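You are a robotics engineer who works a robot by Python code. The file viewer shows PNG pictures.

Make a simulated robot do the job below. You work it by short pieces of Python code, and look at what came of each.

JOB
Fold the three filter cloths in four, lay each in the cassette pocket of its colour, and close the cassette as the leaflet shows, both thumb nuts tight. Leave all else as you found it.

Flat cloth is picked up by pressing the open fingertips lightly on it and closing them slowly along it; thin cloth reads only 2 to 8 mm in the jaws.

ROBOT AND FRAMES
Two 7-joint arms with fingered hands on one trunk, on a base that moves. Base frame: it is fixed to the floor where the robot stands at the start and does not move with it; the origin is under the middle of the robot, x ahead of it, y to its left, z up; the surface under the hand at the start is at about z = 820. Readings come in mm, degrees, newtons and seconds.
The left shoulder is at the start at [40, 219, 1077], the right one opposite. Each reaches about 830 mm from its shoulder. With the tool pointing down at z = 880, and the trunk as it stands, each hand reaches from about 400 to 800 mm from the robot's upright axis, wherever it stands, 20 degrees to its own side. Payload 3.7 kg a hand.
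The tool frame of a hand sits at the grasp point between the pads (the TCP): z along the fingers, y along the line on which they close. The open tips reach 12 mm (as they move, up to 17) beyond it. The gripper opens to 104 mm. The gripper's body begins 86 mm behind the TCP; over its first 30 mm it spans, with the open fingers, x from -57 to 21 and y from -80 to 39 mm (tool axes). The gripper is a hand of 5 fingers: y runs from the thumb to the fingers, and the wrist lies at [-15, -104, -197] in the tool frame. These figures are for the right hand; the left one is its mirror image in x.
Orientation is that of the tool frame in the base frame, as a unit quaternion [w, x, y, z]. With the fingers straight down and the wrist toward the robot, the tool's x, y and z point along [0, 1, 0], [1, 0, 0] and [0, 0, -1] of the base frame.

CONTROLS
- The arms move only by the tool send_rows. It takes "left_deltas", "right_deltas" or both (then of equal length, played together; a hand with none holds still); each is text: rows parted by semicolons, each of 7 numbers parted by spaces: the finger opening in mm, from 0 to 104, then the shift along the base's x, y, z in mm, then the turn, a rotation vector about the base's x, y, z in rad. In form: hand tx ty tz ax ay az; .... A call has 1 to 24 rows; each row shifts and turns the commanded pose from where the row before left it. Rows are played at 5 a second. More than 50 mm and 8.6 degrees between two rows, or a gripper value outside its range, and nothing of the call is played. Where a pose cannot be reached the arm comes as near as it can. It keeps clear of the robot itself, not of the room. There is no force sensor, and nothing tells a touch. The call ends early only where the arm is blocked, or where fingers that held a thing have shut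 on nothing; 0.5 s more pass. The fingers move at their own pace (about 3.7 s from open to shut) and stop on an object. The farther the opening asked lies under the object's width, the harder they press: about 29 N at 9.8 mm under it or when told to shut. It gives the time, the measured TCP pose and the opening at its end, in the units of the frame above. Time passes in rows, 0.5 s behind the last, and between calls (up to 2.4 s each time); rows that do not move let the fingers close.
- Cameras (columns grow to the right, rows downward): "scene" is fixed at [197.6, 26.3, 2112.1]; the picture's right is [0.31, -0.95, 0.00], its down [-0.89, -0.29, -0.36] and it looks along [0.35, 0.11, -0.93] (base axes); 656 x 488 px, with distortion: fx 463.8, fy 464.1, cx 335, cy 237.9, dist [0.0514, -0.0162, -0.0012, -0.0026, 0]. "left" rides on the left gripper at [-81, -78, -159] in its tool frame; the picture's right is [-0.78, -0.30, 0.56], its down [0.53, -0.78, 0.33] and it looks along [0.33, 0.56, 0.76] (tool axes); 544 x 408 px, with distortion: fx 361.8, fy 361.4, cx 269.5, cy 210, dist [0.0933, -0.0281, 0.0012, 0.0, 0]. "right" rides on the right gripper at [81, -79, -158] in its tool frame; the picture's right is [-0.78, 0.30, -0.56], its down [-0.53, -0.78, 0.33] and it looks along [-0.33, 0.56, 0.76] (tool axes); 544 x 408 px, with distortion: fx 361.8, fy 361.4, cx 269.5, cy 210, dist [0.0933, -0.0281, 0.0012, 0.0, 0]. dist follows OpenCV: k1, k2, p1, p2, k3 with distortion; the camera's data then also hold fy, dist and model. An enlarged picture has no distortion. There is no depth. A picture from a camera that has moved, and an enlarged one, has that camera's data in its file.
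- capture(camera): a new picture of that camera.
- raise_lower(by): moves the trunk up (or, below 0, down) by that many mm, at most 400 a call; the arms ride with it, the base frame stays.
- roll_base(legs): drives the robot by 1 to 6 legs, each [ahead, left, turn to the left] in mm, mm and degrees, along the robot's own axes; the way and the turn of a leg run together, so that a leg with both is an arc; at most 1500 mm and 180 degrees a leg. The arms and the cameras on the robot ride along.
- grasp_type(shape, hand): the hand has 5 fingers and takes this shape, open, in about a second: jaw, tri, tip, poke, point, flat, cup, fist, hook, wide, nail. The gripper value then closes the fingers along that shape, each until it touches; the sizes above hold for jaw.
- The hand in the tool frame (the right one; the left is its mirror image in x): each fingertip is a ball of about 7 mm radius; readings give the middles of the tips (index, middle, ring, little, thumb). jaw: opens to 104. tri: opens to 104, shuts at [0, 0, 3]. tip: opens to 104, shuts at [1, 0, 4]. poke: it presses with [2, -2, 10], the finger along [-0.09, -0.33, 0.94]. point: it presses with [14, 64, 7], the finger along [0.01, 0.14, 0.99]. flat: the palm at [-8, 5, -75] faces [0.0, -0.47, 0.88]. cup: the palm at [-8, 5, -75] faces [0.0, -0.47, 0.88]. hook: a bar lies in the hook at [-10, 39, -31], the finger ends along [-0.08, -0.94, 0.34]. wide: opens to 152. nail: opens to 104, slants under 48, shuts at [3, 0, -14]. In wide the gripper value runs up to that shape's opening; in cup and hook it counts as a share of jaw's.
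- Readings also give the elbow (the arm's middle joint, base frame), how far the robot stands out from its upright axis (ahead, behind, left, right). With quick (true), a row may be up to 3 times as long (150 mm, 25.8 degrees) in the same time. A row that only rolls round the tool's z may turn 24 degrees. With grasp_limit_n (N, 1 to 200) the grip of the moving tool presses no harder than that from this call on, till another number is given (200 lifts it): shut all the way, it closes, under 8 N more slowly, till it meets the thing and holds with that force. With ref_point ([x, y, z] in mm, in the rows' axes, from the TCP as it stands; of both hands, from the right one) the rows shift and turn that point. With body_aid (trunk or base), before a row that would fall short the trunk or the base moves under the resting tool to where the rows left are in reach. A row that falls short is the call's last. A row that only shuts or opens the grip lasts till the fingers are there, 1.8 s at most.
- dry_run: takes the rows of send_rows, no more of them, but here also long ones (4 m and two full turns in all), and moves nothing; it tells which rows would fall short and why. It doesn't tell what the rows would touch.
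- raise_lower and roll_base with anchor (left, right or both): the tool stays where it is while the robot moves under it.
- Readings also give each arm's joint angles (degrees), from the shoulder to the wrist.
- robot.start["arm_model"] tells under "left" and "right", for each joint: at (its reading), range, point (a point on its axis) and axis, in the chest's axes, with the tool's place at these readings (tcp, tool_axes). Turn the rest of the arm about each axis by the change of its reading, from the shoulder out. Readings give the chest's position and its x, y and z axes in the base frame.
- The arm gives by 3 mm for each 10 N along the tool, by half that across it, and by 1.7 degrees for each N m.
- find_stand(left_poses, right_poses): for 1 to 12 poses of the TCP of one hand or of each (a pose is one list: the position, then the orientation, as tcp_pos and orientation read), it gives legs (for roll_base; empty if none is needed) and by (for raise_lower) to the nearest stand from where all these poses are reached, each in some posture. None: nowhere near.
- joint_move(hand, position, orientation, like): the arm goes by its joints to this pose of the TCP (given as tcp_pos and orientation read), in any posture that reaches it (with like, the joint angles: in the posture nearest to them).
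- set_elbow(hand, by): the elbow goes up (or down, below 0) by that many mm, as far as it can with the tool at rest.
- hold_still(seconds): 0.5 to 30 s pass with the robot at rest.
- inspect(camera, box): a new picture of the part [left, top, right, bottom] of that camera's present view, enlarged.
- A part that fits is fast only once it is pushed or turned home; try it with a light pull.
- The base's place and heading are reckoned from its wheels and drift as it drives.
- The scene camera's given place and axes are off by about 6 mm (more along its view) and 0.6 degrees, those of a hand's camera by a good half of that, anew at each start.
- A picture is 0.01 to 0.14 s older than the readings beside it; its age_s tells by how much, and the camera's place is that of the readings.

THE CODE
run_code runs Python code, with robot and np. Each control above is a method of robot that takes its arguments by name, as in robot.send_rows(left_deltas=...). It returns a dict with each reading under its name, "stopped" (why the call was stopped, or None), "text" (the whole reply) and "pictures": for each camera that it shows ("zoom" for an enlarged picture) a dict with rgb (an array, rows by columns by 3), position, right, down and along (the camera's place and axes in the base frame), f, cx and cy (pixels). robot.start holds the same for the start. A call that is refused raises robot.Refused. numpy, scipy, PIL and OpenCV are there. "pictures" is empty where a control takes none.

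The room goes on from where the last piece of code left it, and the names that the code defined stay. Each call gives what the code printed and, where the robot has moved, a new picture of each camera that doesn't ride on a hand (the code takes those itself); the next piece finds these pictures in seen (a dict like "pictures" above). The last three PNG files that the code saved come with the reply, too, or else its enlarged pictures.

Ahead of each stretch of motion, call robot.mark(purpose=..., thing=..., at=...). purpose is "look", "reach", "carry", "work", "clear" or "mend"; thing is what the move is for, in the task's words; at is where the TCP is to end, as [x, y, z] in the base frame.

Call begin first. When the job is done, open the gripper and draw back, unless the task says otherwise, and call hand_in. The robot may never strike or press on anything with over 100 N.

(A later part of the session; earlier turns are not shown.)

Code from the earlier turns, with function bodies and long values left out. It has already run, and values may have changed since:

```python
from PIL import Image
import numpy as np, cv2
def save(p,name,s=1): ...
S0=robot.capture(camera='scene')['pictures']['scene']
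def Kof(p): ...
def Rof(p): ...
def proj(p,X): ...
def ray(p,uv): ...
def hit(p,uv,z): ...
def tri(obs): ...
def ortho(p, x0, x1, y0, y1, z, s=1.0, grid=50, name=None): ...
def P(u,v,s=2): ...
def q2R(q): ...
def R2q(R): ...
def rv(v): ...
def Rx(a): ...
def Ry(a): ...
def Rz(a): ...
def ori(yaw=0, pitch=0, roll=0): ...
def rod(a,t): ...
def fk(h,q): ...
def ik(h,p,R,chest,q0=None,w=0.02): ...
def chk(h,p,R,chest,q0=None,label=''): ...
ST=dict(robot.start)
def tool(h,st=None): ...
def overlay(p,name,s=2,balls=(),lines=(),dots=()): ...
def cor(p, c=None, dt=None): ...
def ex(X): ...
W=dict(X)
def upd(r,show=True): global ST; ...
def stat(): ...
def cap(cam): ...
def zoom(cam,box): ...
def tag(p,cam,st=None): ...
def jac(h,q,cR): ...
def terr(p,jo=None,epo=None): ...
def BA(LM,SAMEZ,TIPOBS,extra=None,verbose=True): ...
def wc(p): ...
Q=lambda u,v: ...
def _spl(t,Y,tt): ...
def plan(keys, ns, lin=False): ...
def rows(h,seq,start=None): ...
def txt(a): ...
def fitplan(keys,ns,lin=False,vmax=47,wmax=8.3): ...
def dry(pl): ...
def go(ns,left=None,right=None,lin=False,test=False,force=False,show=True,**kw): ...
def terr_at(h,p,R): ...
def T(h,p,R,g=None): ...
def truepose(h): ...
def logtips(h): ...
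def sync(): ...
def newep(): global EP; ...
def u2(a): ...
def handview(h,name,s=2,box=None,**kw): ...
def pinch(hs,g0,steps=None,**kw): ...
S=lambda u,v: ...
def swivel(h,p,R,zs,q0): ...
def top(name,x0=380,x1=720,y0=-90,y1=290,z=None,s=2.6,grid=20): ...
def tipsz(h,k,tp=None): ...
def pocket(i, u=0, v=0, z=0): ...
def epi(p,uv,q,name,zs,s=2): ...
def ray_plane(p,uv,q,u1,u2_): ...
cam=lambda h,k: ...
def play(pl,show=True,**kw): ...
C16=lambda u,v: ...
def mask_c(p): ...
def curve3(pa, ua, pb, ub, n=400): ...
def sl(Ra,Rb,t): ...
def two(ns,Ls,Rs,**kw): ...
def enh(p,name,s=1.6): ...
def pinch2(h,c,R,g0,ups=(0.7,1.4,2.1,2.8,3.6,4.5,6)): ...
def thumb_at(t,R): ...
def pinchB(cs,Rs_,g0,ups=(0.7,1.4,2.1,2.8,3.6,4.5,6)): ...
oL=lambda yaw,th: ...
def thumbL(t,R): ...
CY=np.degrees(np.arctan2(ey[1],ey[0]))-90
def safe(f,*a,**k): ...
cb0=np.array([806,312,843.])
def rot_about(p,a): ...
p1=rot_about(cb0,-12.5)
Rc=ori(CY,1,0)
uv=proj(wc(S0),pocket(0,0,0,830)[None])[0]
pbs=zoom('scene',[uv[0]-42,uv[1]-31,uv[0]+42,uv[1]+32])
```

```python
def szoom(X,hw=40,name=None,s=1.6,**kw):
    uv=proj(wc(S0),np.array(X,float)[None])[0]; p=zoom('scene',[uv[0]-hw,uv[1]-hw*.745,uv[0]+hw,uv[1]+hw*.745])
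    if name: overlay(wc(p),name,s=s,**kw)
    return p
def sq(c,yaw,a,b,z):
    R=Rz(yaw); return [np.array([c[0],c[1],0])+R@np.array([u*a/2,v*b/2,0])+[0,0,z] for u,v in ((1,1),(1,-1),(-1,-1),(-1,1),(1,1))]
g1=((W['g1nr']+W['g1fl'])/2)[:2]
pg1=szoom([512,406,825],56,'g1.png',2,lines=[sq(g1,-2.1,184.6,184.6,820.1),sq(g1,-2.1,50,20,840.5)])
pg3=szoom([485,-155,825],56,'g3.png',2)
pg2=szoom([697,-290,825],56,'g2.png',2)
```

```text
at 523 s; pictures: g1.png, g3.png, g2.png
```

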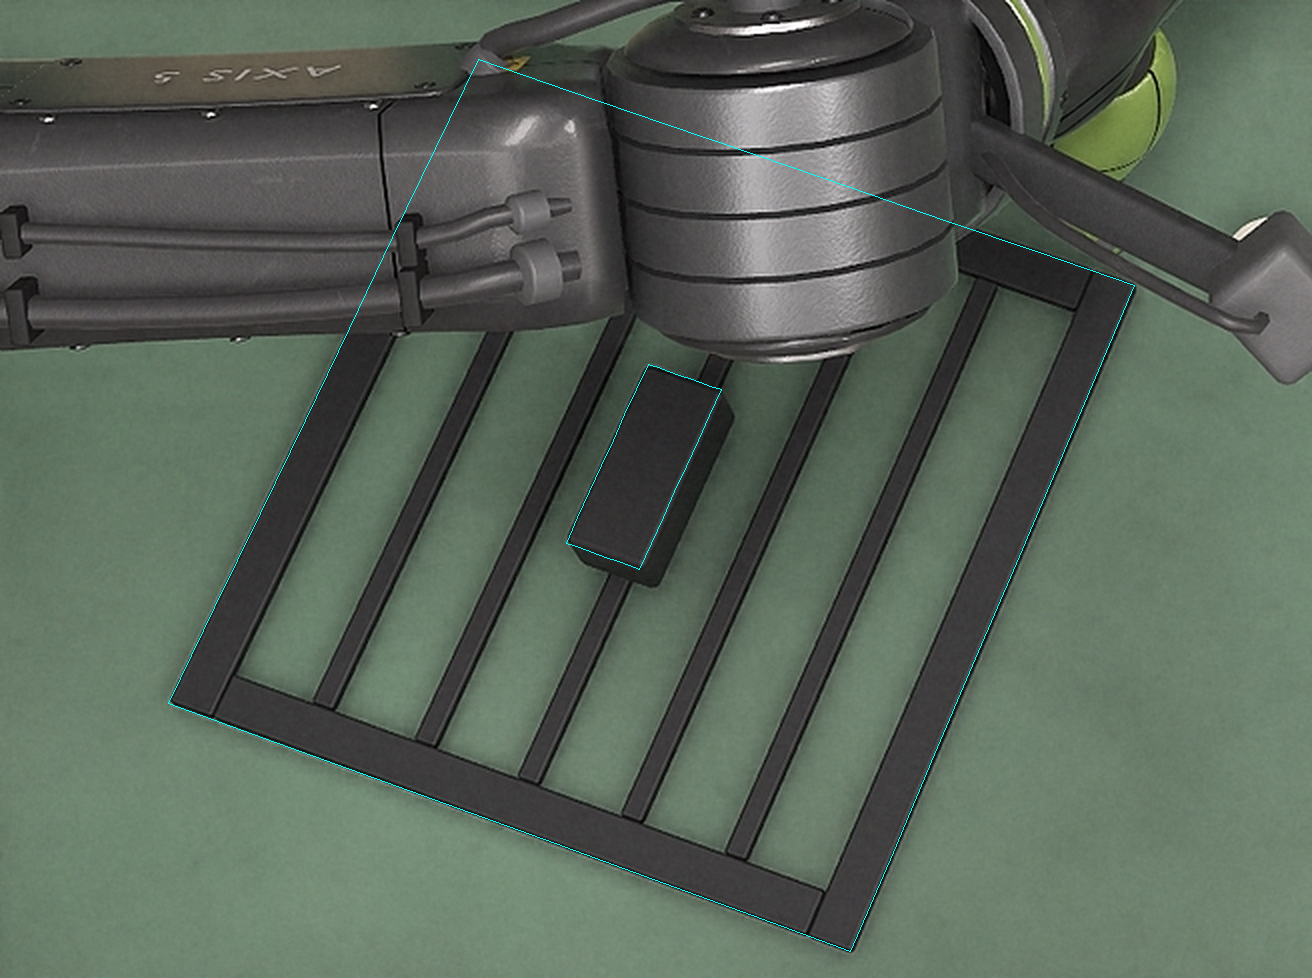

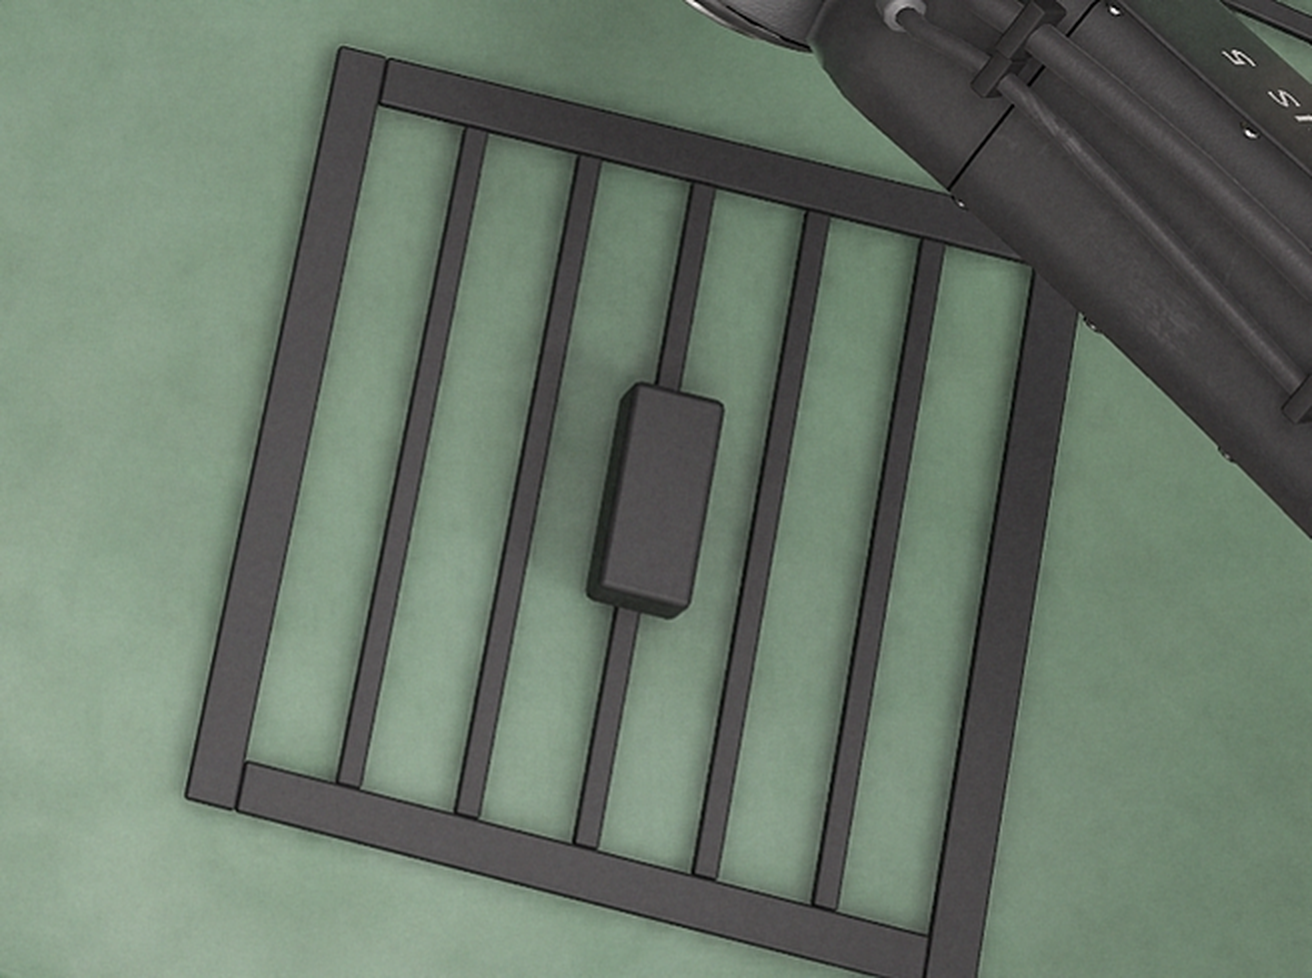

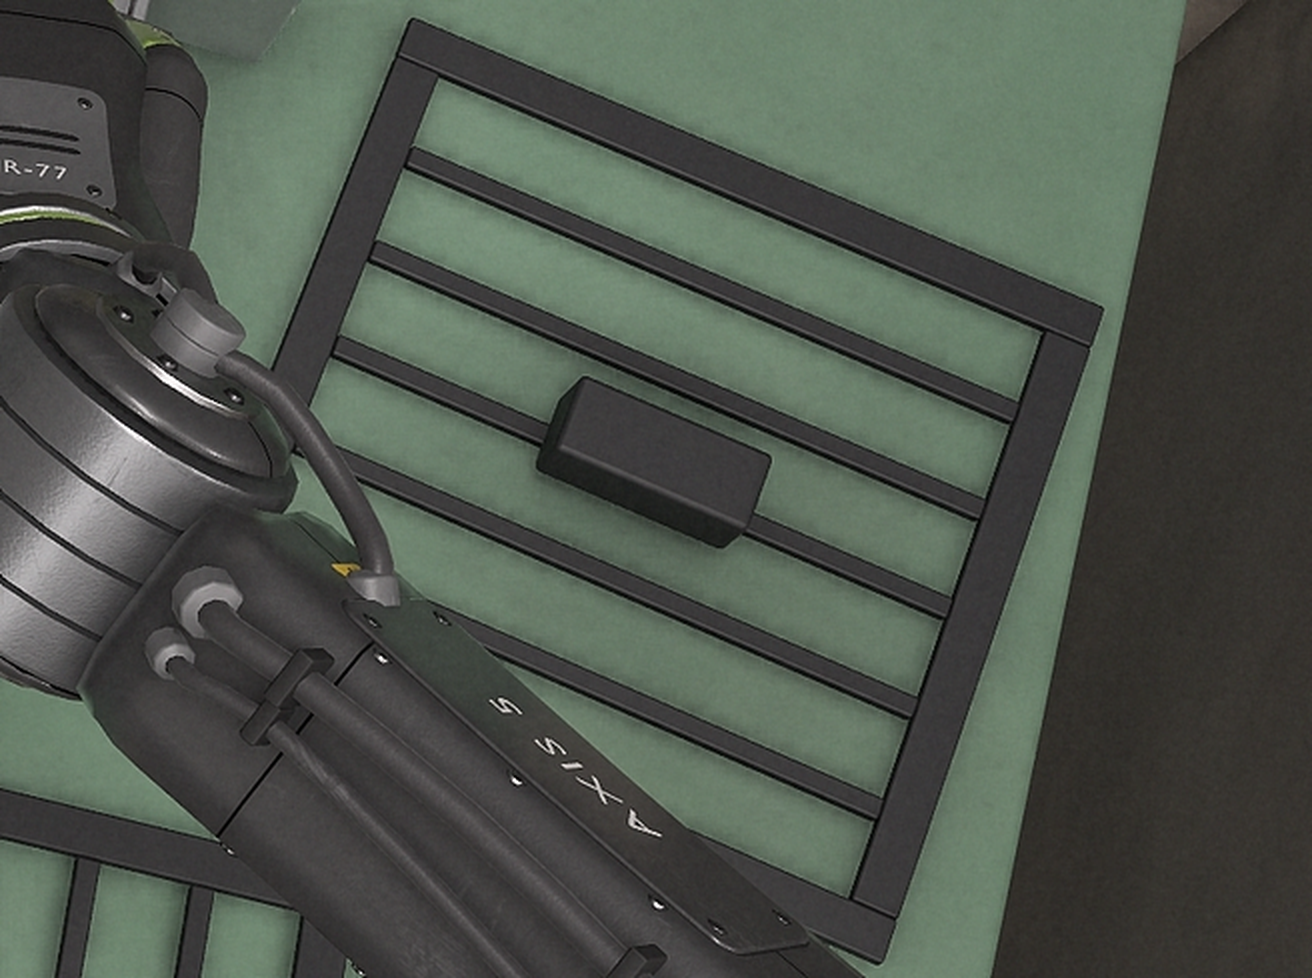

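```python
def gfit(p,clicks,z=820.1,s=2):
    # clicks: {(u,v sign): pixel}
    A=np.array([[k[0]*92.3,k[1]*92.3] for k in clicks]); B=np.array([hit(wc(p),P(*c,s),z)[:2] for c in clicks.values()])
    ca,cb=A.mean(0),B.mean(0); a,b=A-ca,B-cb
    th=np.arctan2((a[:,0]*b[:,1]-a[:,1]*b[:,0]).sum(),(a*b).sum()); Rt=Rz(np.degrees(th))[:2,:2]
    c=cb-Rt@ca; print('centre',c.round(1),'yaw %.2f'%np.degrees(th),'res',(A@Rt.T+c-B).round(1).tolist()); return c,np.degrees(th)
g3,y3=gfit(pg3,{(1,1):(339,45),(-1,1):(186,795)})
g2,y2=gfit(pg2,{(1,1):(412,17),(1,-1):(1105,308),(-1,-1):(882,961)})
print([hit(wc(pg3),P(*c),840.5).round(1) for c in [(636,380),(726,402),(690,601),(601,579)]])
# recess
c0=pocket(0,0,0,0)
pp=szoom(W['cfl']+[-12,-12,0],12,'a.png',1.6,lines=[sq(c0,CY,184.6,184.6,860.4)])
pq=szoom(W['cnr']+[12,12,0],12,'b.png',1.6,lines=[sq(pocket(2),CY,184.6,184.6,860.4)])
pq2=szoom(pocket(1,88,98,860),12,'c.png',1.6,lines=[sq(pocket(1),CY,184.6,184.6,860.4),sq(pocket(0),CY,184.6,184.6,860.4)])
for dz in (0,60):
    ch=[156,134,1128+dz]
    chk('left',[512.6,404,836],ori(-2.1,0,0),ch,ST['left_joint angles'],str(dz))
    chk('left',[512.6,404,890],ori(-2.1,0,0),ch,ST['left_joint angles'],str(dz))
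    chk('right',[*g3.round(),836],ori(y3,0,0),ch,ST['right_joint angles'],str(dz))
    chk('right',[*g3.round(),890],ori(y3,0,0),ch,ST['right_joint angles'],str(dz))
    chk('right',[*g2.round(),836],ori(y2+90,0,0),ch,[70,30,-80,90,90,-57,-32],str(dz))
    chk('right',[804,158,876],ori(CY,0,0),ch,ST['right_joint angles'],str(dz))
```

```text
centre [ 482.3 -154.8] yaw 3.65 res [[0.1, 0.0], [-0.1, -0.0]]
centre [ 701.3 -287. ] yaw -7.65 res [[0.2, 0.0], [0.1, 0.1], [-0.2, -0.1]]
[array([ 505.6, -142.7,  840.5]), array([ 507. , -164. ,  840.5]), array([ 459.4, -166.7,  840.5]), array([ 458. , -145.9,  840.5])]
0 left [512.6, 404, 836] err 0.0 q [ 39.  81. -61. 140.  34. -64.  68.] marg 4 j4 elb [ 245.  662. 1082.]
0 left [512.6, 404, 890] err 0.0 q [ 48.  83. -58. 144.  47. -69.  64.] marg 0 j4 elb [ 243.  664. 1101.]
0 right [np.float64(482.0), np.float64(-155.0), 836] err 1.8 q [-22.  75.   2. 144.  36. -65.  54.] marg 0 j4 elb [ 182. -393. 1044.]
0 right [np.float64(482.0), np.float64(-155.0), 890] err 16.1 q [ 137.   94. -147.  144.   52.  -63.   56.] marg 0 j4 elb [ 200. -404. 1110.]
0 right [np.float64(701.0), np.float64(-287.0), 836] err 0.0 q [ 71.  43. -60.  30. 105. -92. -99.] marg 23 j6 elb [ 428. -292. 1059.]
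0 right [804, 158, 876] err 0.0 q [ 80.   2. -83.  56.  46. -69.  60.] marg 25 j2 elb [ 508.  -78. 1076.]
60 left [512.6, 404, 836] err 0.0 q [ 31.  76. -65. 134.  22. -59.  71.] marg 10 j4 elb [ 250.  655. 1115.]
60 left [512.6, 404, 890] err 0.0 q [ 34.  80. -58. 140.  33. -64.  67.] marg 4 j4 elb [ 244.  661. 1136.]
60 right [np.float64(482.0), np.float64(-155.0), 836] err 0.0 q [ 36.  84. -76. 138.  17. -53.  76.] marg 6 j4 elb [ 229. -401. 1149.]
60 right [np.float64(482.0), np.float64(-155.0), 890] err 0.0 q [ 17.  89. -45. 144.  30. -57.  70.] marg 0 j4 elb [ 214. -404. 1173.]
60 right [np.float64(701.0), np.float64(-287.0), 836] err 0.8 q [  71.   33.  -67.    8.  110.  -90. -113.] marg 6 j4 elb [ 457. -246. 1108.]
60 right [804, 158, 876] err 0.0 q [ 73.   0. -80.  51.  39. -65.  59.] marg 23 j2 elb [ 498.  -68. 1097.]
at 523 s; pictures: a.png, b.png, c.png
```

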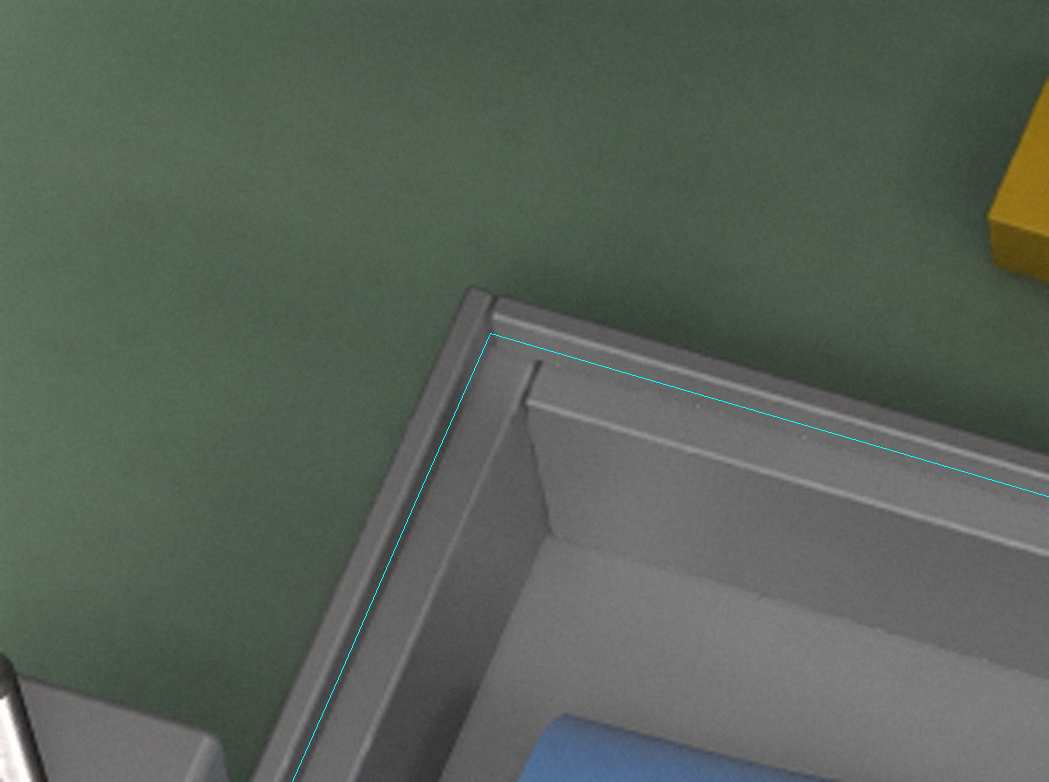

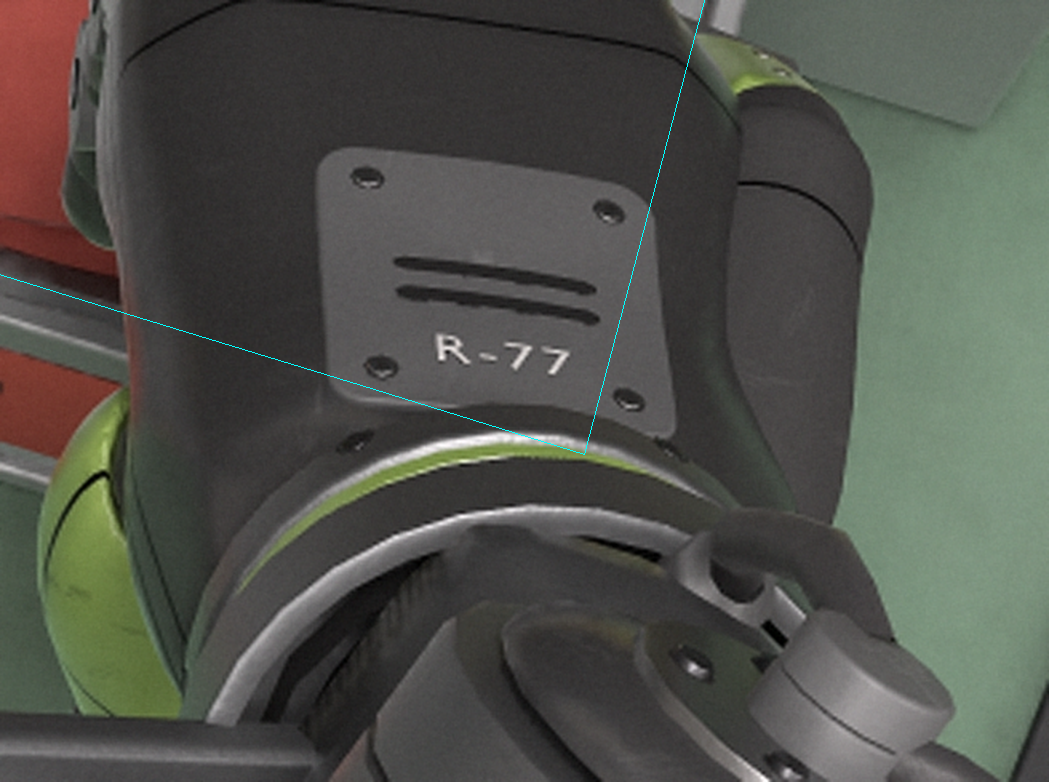

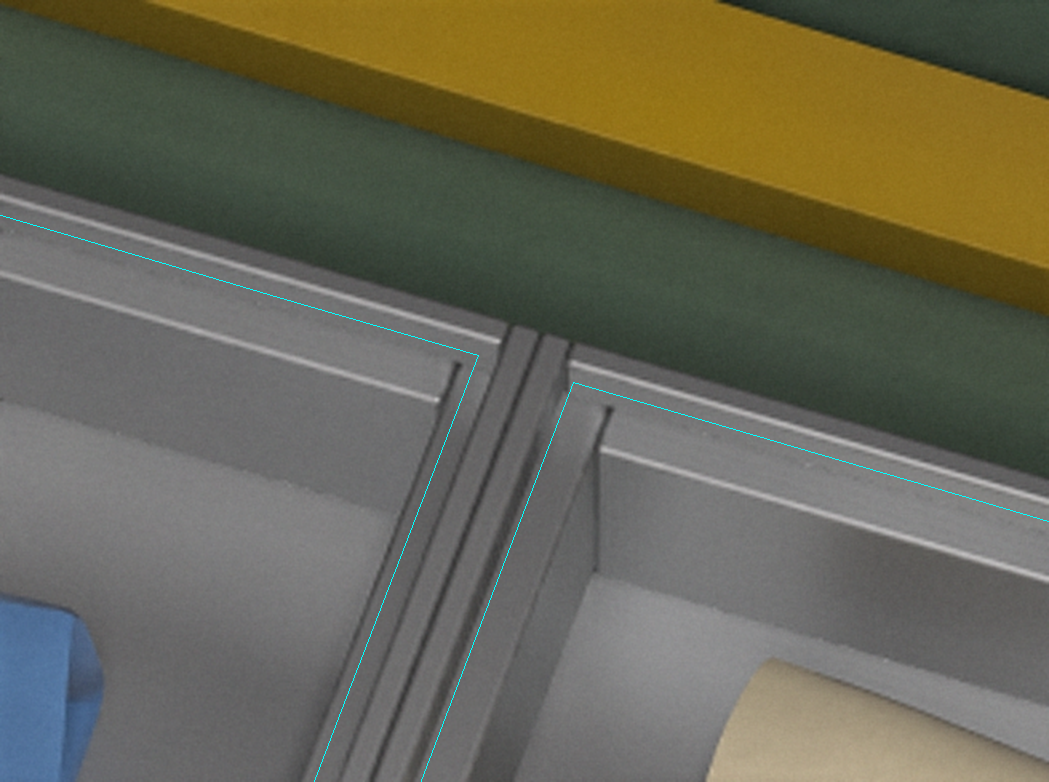

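```python
def pocket(i,u=0,v=0,z=0):
    c=(W['cnl']+W['cfl']+W['cfr']+W['cnr'])/4; ey=(W['cnl']+W['cfl']-W['cfr']-W['cnr']); ey[2]=0; ey/=np.linalg.norm(ey); exx=np.array([ey[1],-ey[0],0])
    q=c+ey*(v+(1-i)*196)+exx*u; q[2]=z; return q
def gripP(h,c,yaw,z):
    R=ori(yaw,0,0); return np.array([c[0],c[1],z])+R[:,0]*(2.5 if h=='right' else -2.5),R
pG,RG=gripP('right',g2,y2+90,835.5)
robot.mark(purpose='reach',thing='grid (for the red pocket)',at=pG.round().tolist())
go([9,3],right=[T('right',pG+[-3,12,62],ori(y2+82,0,0),66),T('right',pG+[0,0,22],RG,66)])
pr=handview('right','r.png',2,lines=[sq(g2,y2,184.6,184.6,820.1),sq(g2,y2+90,48,21,840.5)])
tp,tR=truepose('right'); ps=szoom([701,-287,840],40,'s.png',2,balls=[(tp+tR@t,7.5) for t in np.array(ST['right_fingertips'])])
```

```text
left [632.7 301.3 916.6] err [ 0.3 -0.4  0.9] [ 0.4 -0.  -0.1] w 63.9 q [79, 53, -81, 124, 47, -79, 69]
right [ 697.7 -292.7  855.4] err [-0.1 -0.7  0.3] [0.  0.1 0. ] w 65.1 q [86, 46, -103, 32, 138, -86, -102]
t 526.5 chest [156.5, 133.4, 1128.1] base [155.8, 138.1, -0.5]
at 527 s; pictures: scene, r.png, s.png
```

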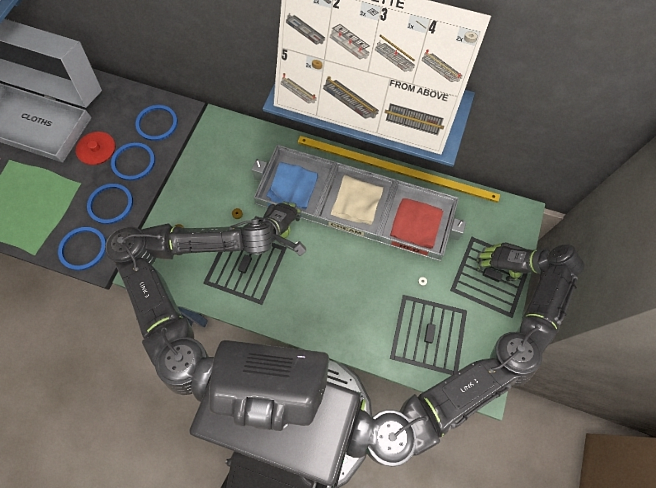

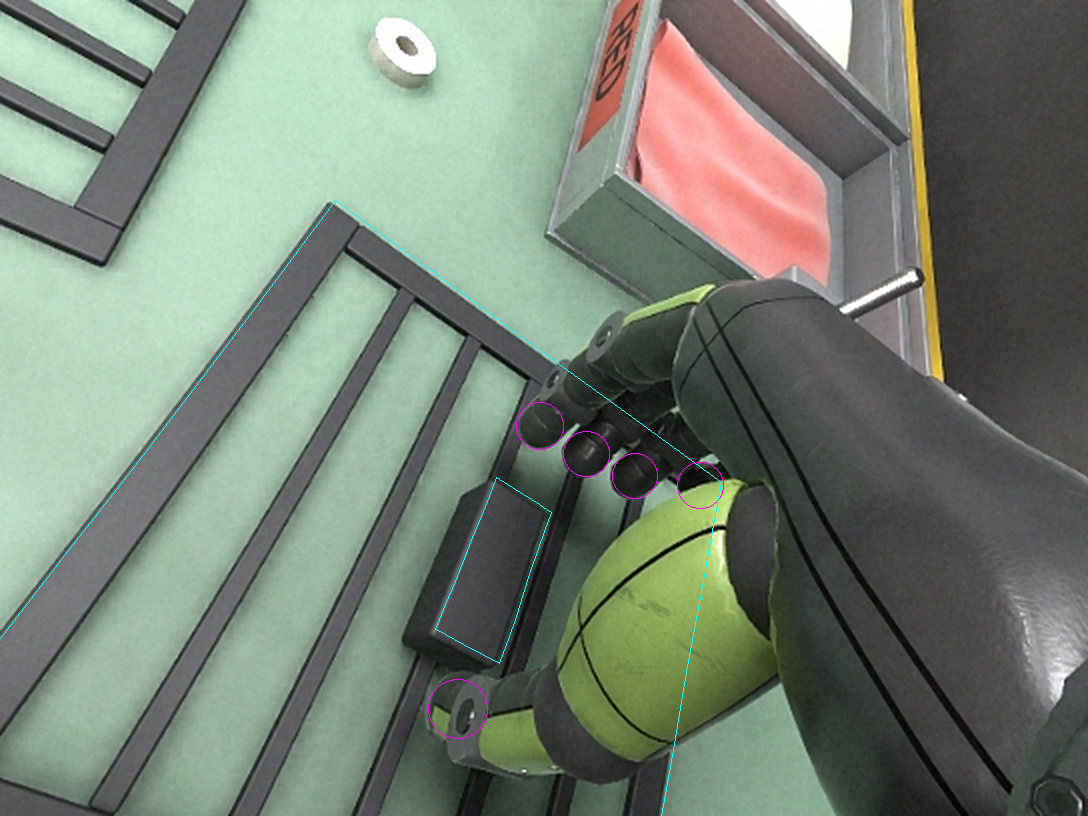

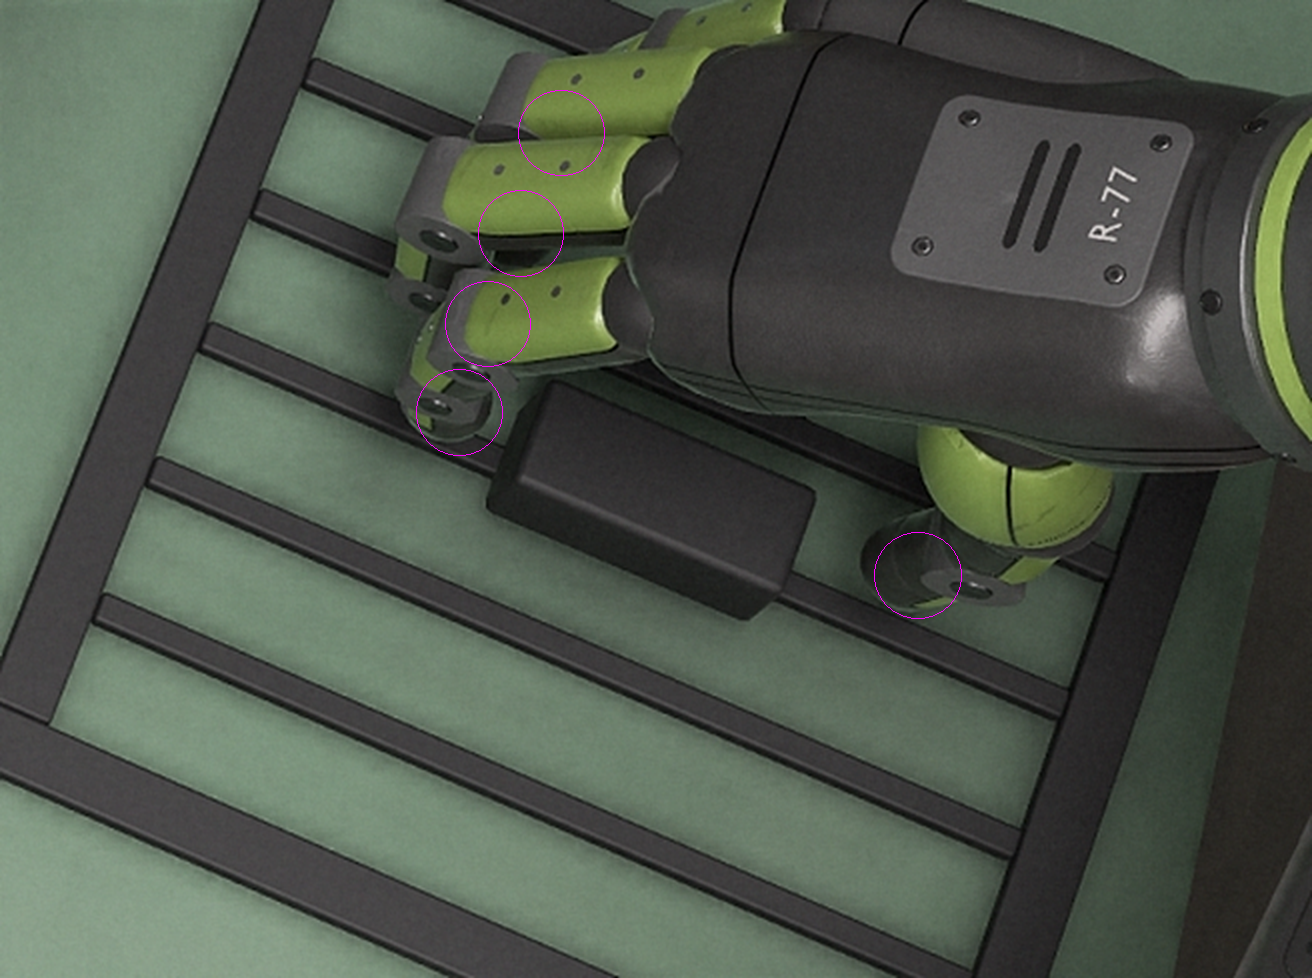

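```python
pG=pG+[-0.8,-1.0,0]
go([3],right=[T('right',pG,RG,62)])
play({'right':[T('right',pG,RG,float(g)) for g in (58,54,50,46,42,38,36,36)]},grasp_limit_n=12); logtips('right')
pr=handview('right','r0.png',2,lines=[sq(g2,y2,184.6,184.6,820.1),sq(g2,y2+90,48,21,840.5)])
robot.mark(purpose='carry',thing='grid (for the red pocket)',at=[802,-37,875])
go([3],right=[T('right',pG+[0,0,15],RG,36)]); logtips('right')
pr=handview('right','r.png',2,lines=[sq(g2,y2,184.6,184.6,835.1),sq(g2,y2+90,48,21,855.5)])
ps=szoom([701,-287,840],60,'s.png',2,lines=[sq(g2,y2,184.6,184.6,835.1)])
```

```text
left [632.7 301.2 916.6] err [ 0.3 -0.5  0.9] [ 0.4 -0.  -0.1] w 63.9 q [79, 53, -81, 124, 47, -79, 69]
right [ 697.4 -292.5  833.3] err [0.6 0.3 0.1] [ 0.1  0.  -0.1] w 61.7 q [83, 45, -102, 29, 138, -85, -104]
t 527.5 chest [156.6, 133.3, 1128.1] base [155.8, 138.1, -0.5]
left [632.7 301.3 916.6] err [ 0.3 -0.4  0.9] [ 0.4 -0.  -0.1] w 63.9 q [79, 53, -81, 124, 47, -79, 69]
right [ 697.4 -292.5  833.5] err [0.6 0.3 0.3] [ 0.1  0.  -0.1] w 45.3 q [83, 45, -102, 30, 138, -85, -104]
t 529.5 chest [156.6, 133.4, 1128.1] base [155.8, 138.1, -0.5]
right jaw 45.3 [[5.8, 31.9, 4.2], [-11.2, 33.2, 4.0], [-27.7, 26.6, -0.8], [-43.6, 28.2, -11.7], [-0.1, -27.6, 3.1]]
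left [632.7 301.2 916.7] err [ 0.3 -0.5  1. ] [ 0.4 -0.  -0.1] w 63.9 q [79, 53, -81, 124, 47, -79, 69]
right [ 697.3 -293.1  848.9] err [ 0.4 -0.3  0.8] [ 0.1  0.  -0.2] w 45.3 q [84, 46, -101, 32, 137, -86, -102]
t 530.4 chest [156.5, 133.3, 1128.1] base [155.8, 138.1, -0.5]
right jaw 45.3 [[5.8, 31.9, 4.2], [-11.2, 33.2, 4.0], [-27.7, 26.6, -0.8], [-43.6, 28.2, -11.7], [-0.1, -27.6, 3.1]]
at 530 s; pictures: scene, r0.png, r.png, s.png
```

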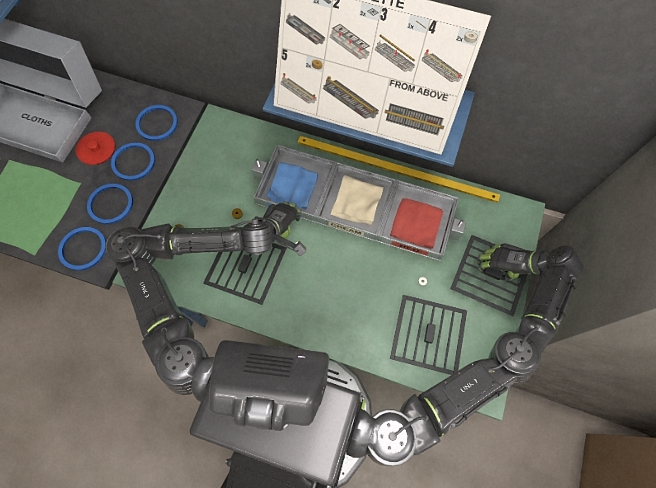

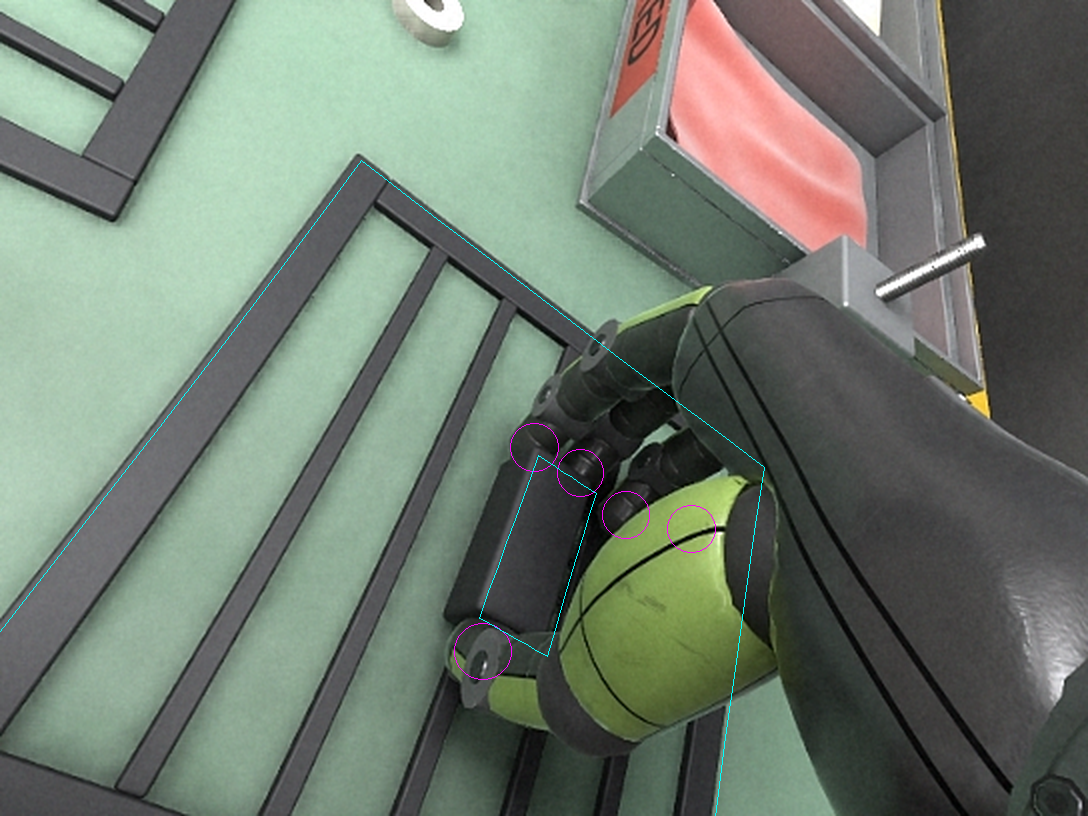

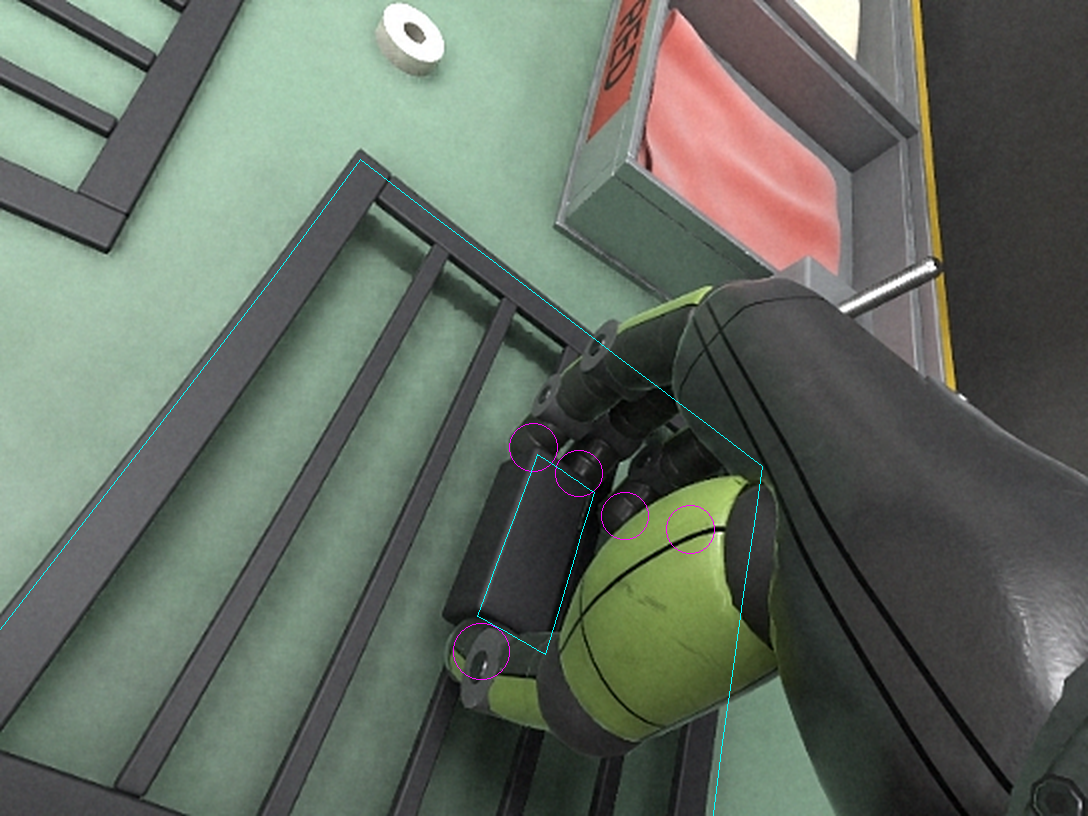

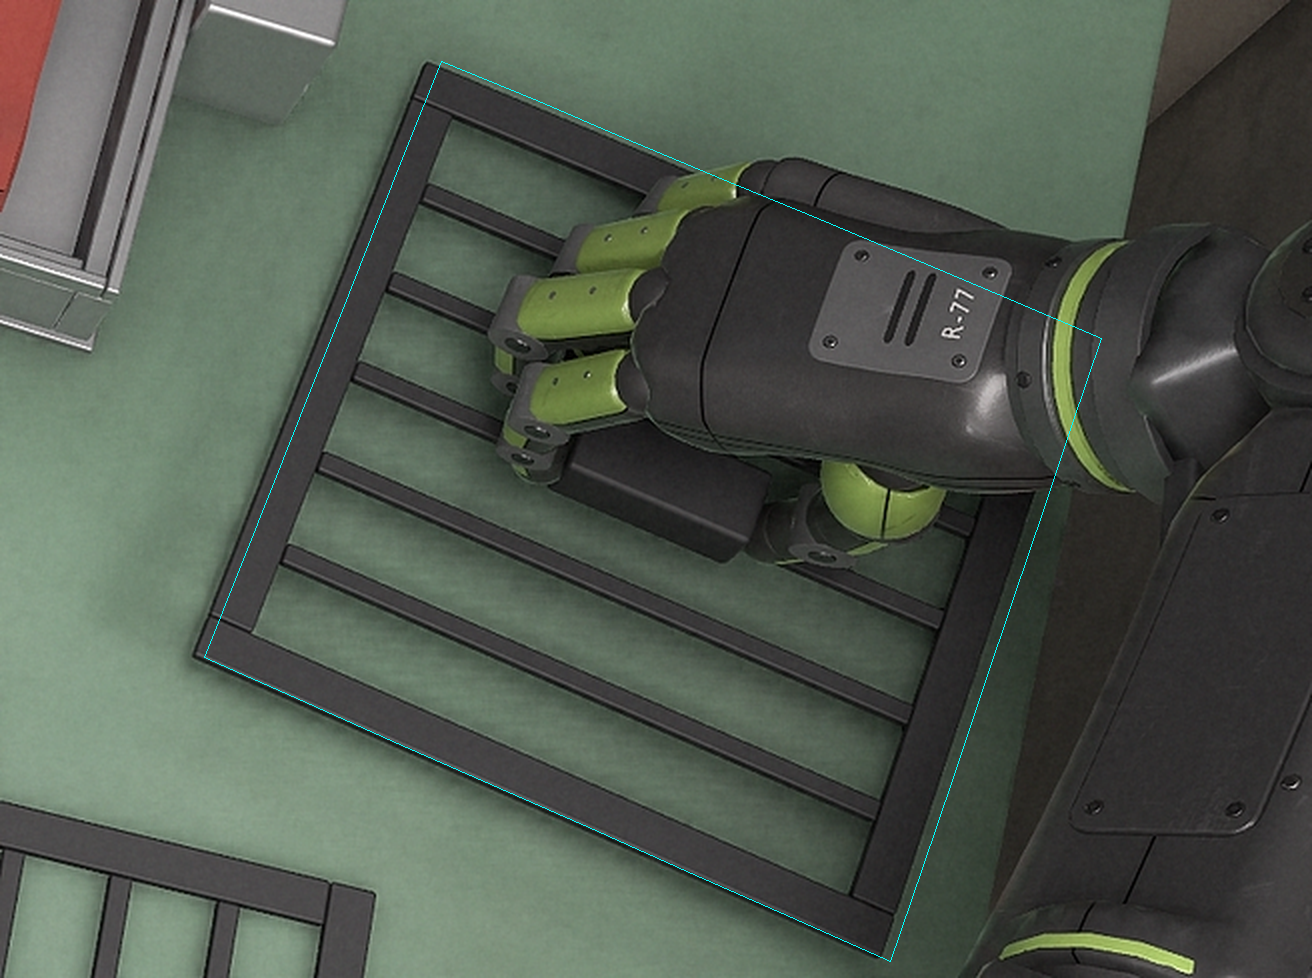

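```python
def gridT(h,c,yaw,zb,off):
    # tcp pose for grid centre c, grid bottom at zb; off = grid centre in tool x,y
    R=ori(yaw,0,0); return np.array([c[0],c[1],zb+20.1])-R[:,0]*off[0]-R[:,1]*off[1],R
offR=(-2.5,2.3)
c=pocket(2); pH,RH=gridT('right',c,CY,866,offR)
go([4,5,5,4,2],right=[T('right',(680,-262,900),ori(72,0,0),36),T('right',(645,-165,908),ori(42,0,0),36),T('right',(680,-55,908),ori(8,0,0),36),T('right',pH+[-14,1,16],ori(CY,0,0),36),T('right',pH,RH,36)])
logtips('right')
pr=handview('right','r.png',2,lines=[sq(c,CY,184.6,184.6,870.7),sq(c,CY,188.3,188.3,860.4)])
ps=szoom(pocket(2,0,0,865),52,'s.png',2,lines=[sq(c,CY,184.6,184.6,870.7)])
```

```text
left [632.8 302.2 916.4] err [0.4 0.5 0.7] [ 0.4 -0.1 -0.1] w 63.9 q [78, 53, -81, 124, 47, -79, 70]
right [801.7 -43.7 882.7] err [ 0.7 -0.7 -0. ] [-0.3 -0.1  0.2] w 45.6 q [100, 29, -117, 76, 71, -48, 60]
t 535.5 chest [157.0, 134.6, 1128.4] base [155.8, 138.1, -0.5]
right jaw 45.6 [[5.8, 31.9, 4.2], [-11.0, 32.7, 3.4], [-27.7, 26.6, -0.8], [-43.6, 28.2, -11.7], [-0.1, -27.6, 3.1]]
at 536 s; pictures: scene, r.png, s.png
```

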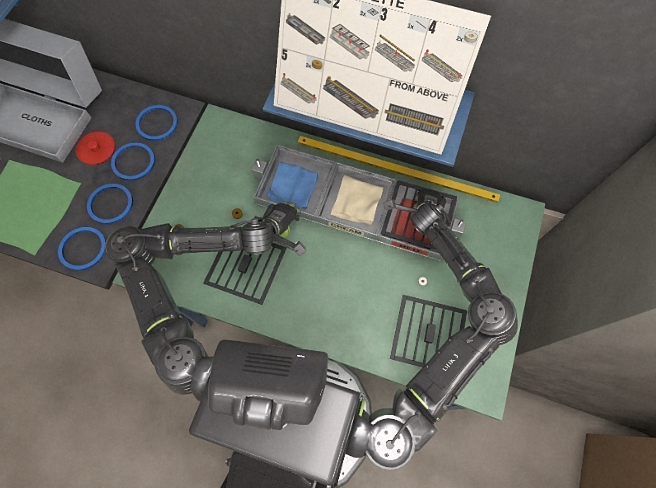

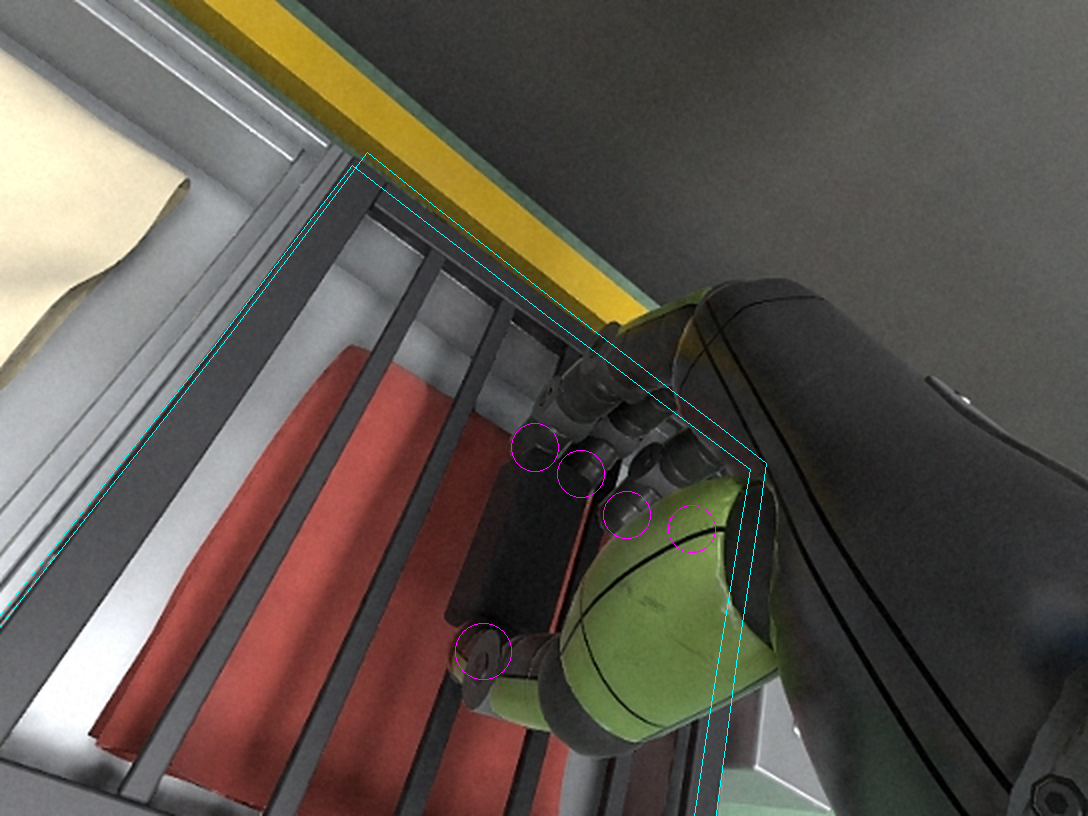

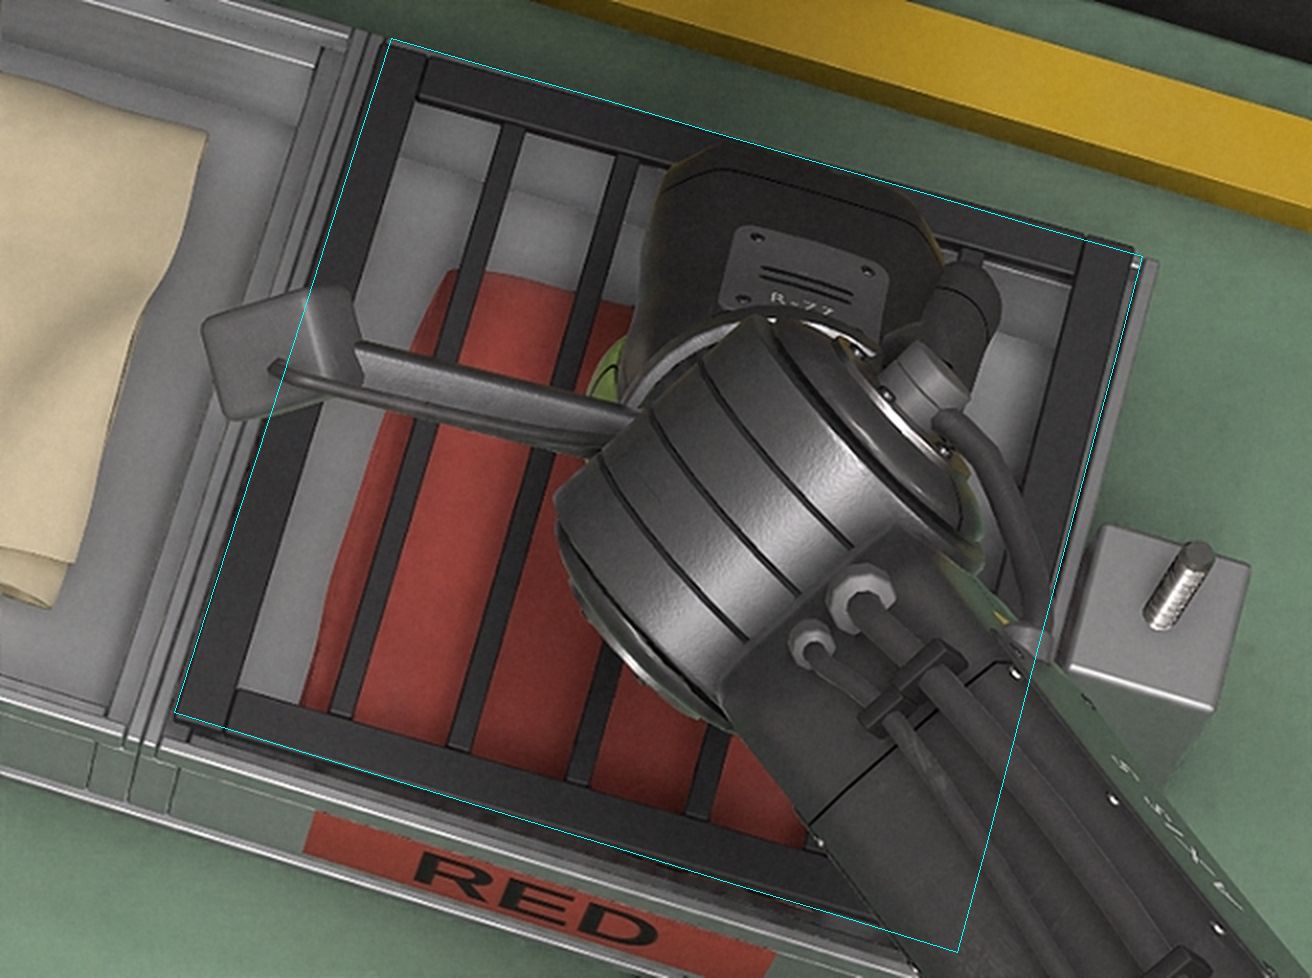

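```python
def corners(c,z,ks,name='m.png',hw=9,yaw=None):
    yaw=CY if yaw is None else yaw
    out={}; ims=[]
    for k in ks:
        X=np.array([c[0],c[1],z])+Rz(yaw)@np.array([k[0]*92.3,k[1]*92.3,0])
        out[k]=szoom(X,hw,'tmp.png',1,lines=[sq(c,yaw,184.6,184.6,z)]); ims.append(Image.open('tmp.png').copy())
    w,h=656,489; M=Image.new('RGB',(2*w,h*((len(ims)+1)//2)))
    for i,im in enumerate(ims): M.paste(im,((i%2)*w,(i//2)*h))
    M.save(name); return out
def cfit(zs,clicks,z):
    A=[];B=[]
    for i,(k,p) in enumerate(zs.items()):
        if clicks[i] is None: continue
        A.append([k[0]*92.3,k[1]*92.3]); B.append(hit(wc(p),(clicks[i][0]-(i%2)*656,clicks[i][1]-(i//2)*489),z)[:2])
    A=np.array(A);B=np.array(B); ca,cb=A.mean(0),B.mean(0); a,b=A-ca,B-cb
    th=np.arctan2((a[:,0]*b[:,1]-a[:,1]*b[:,0]).sum(),(a*b).sum()); Rt=Rz(np.degrees(th))[:2,:2]
    c=cb-Rt@ca; print('centre',c.round(2),'yaw %.2f'%np.degrees(th),'res',(A@Rt.T+c-B).round(1).tolist()); return c,np.degrees(th)
zs=corners(c,870.7,[(1,1),(1,-1),(-1,1)])
import os; os.remove('tmp.png')
```

```text
at 536 s; pictures: m.png
```

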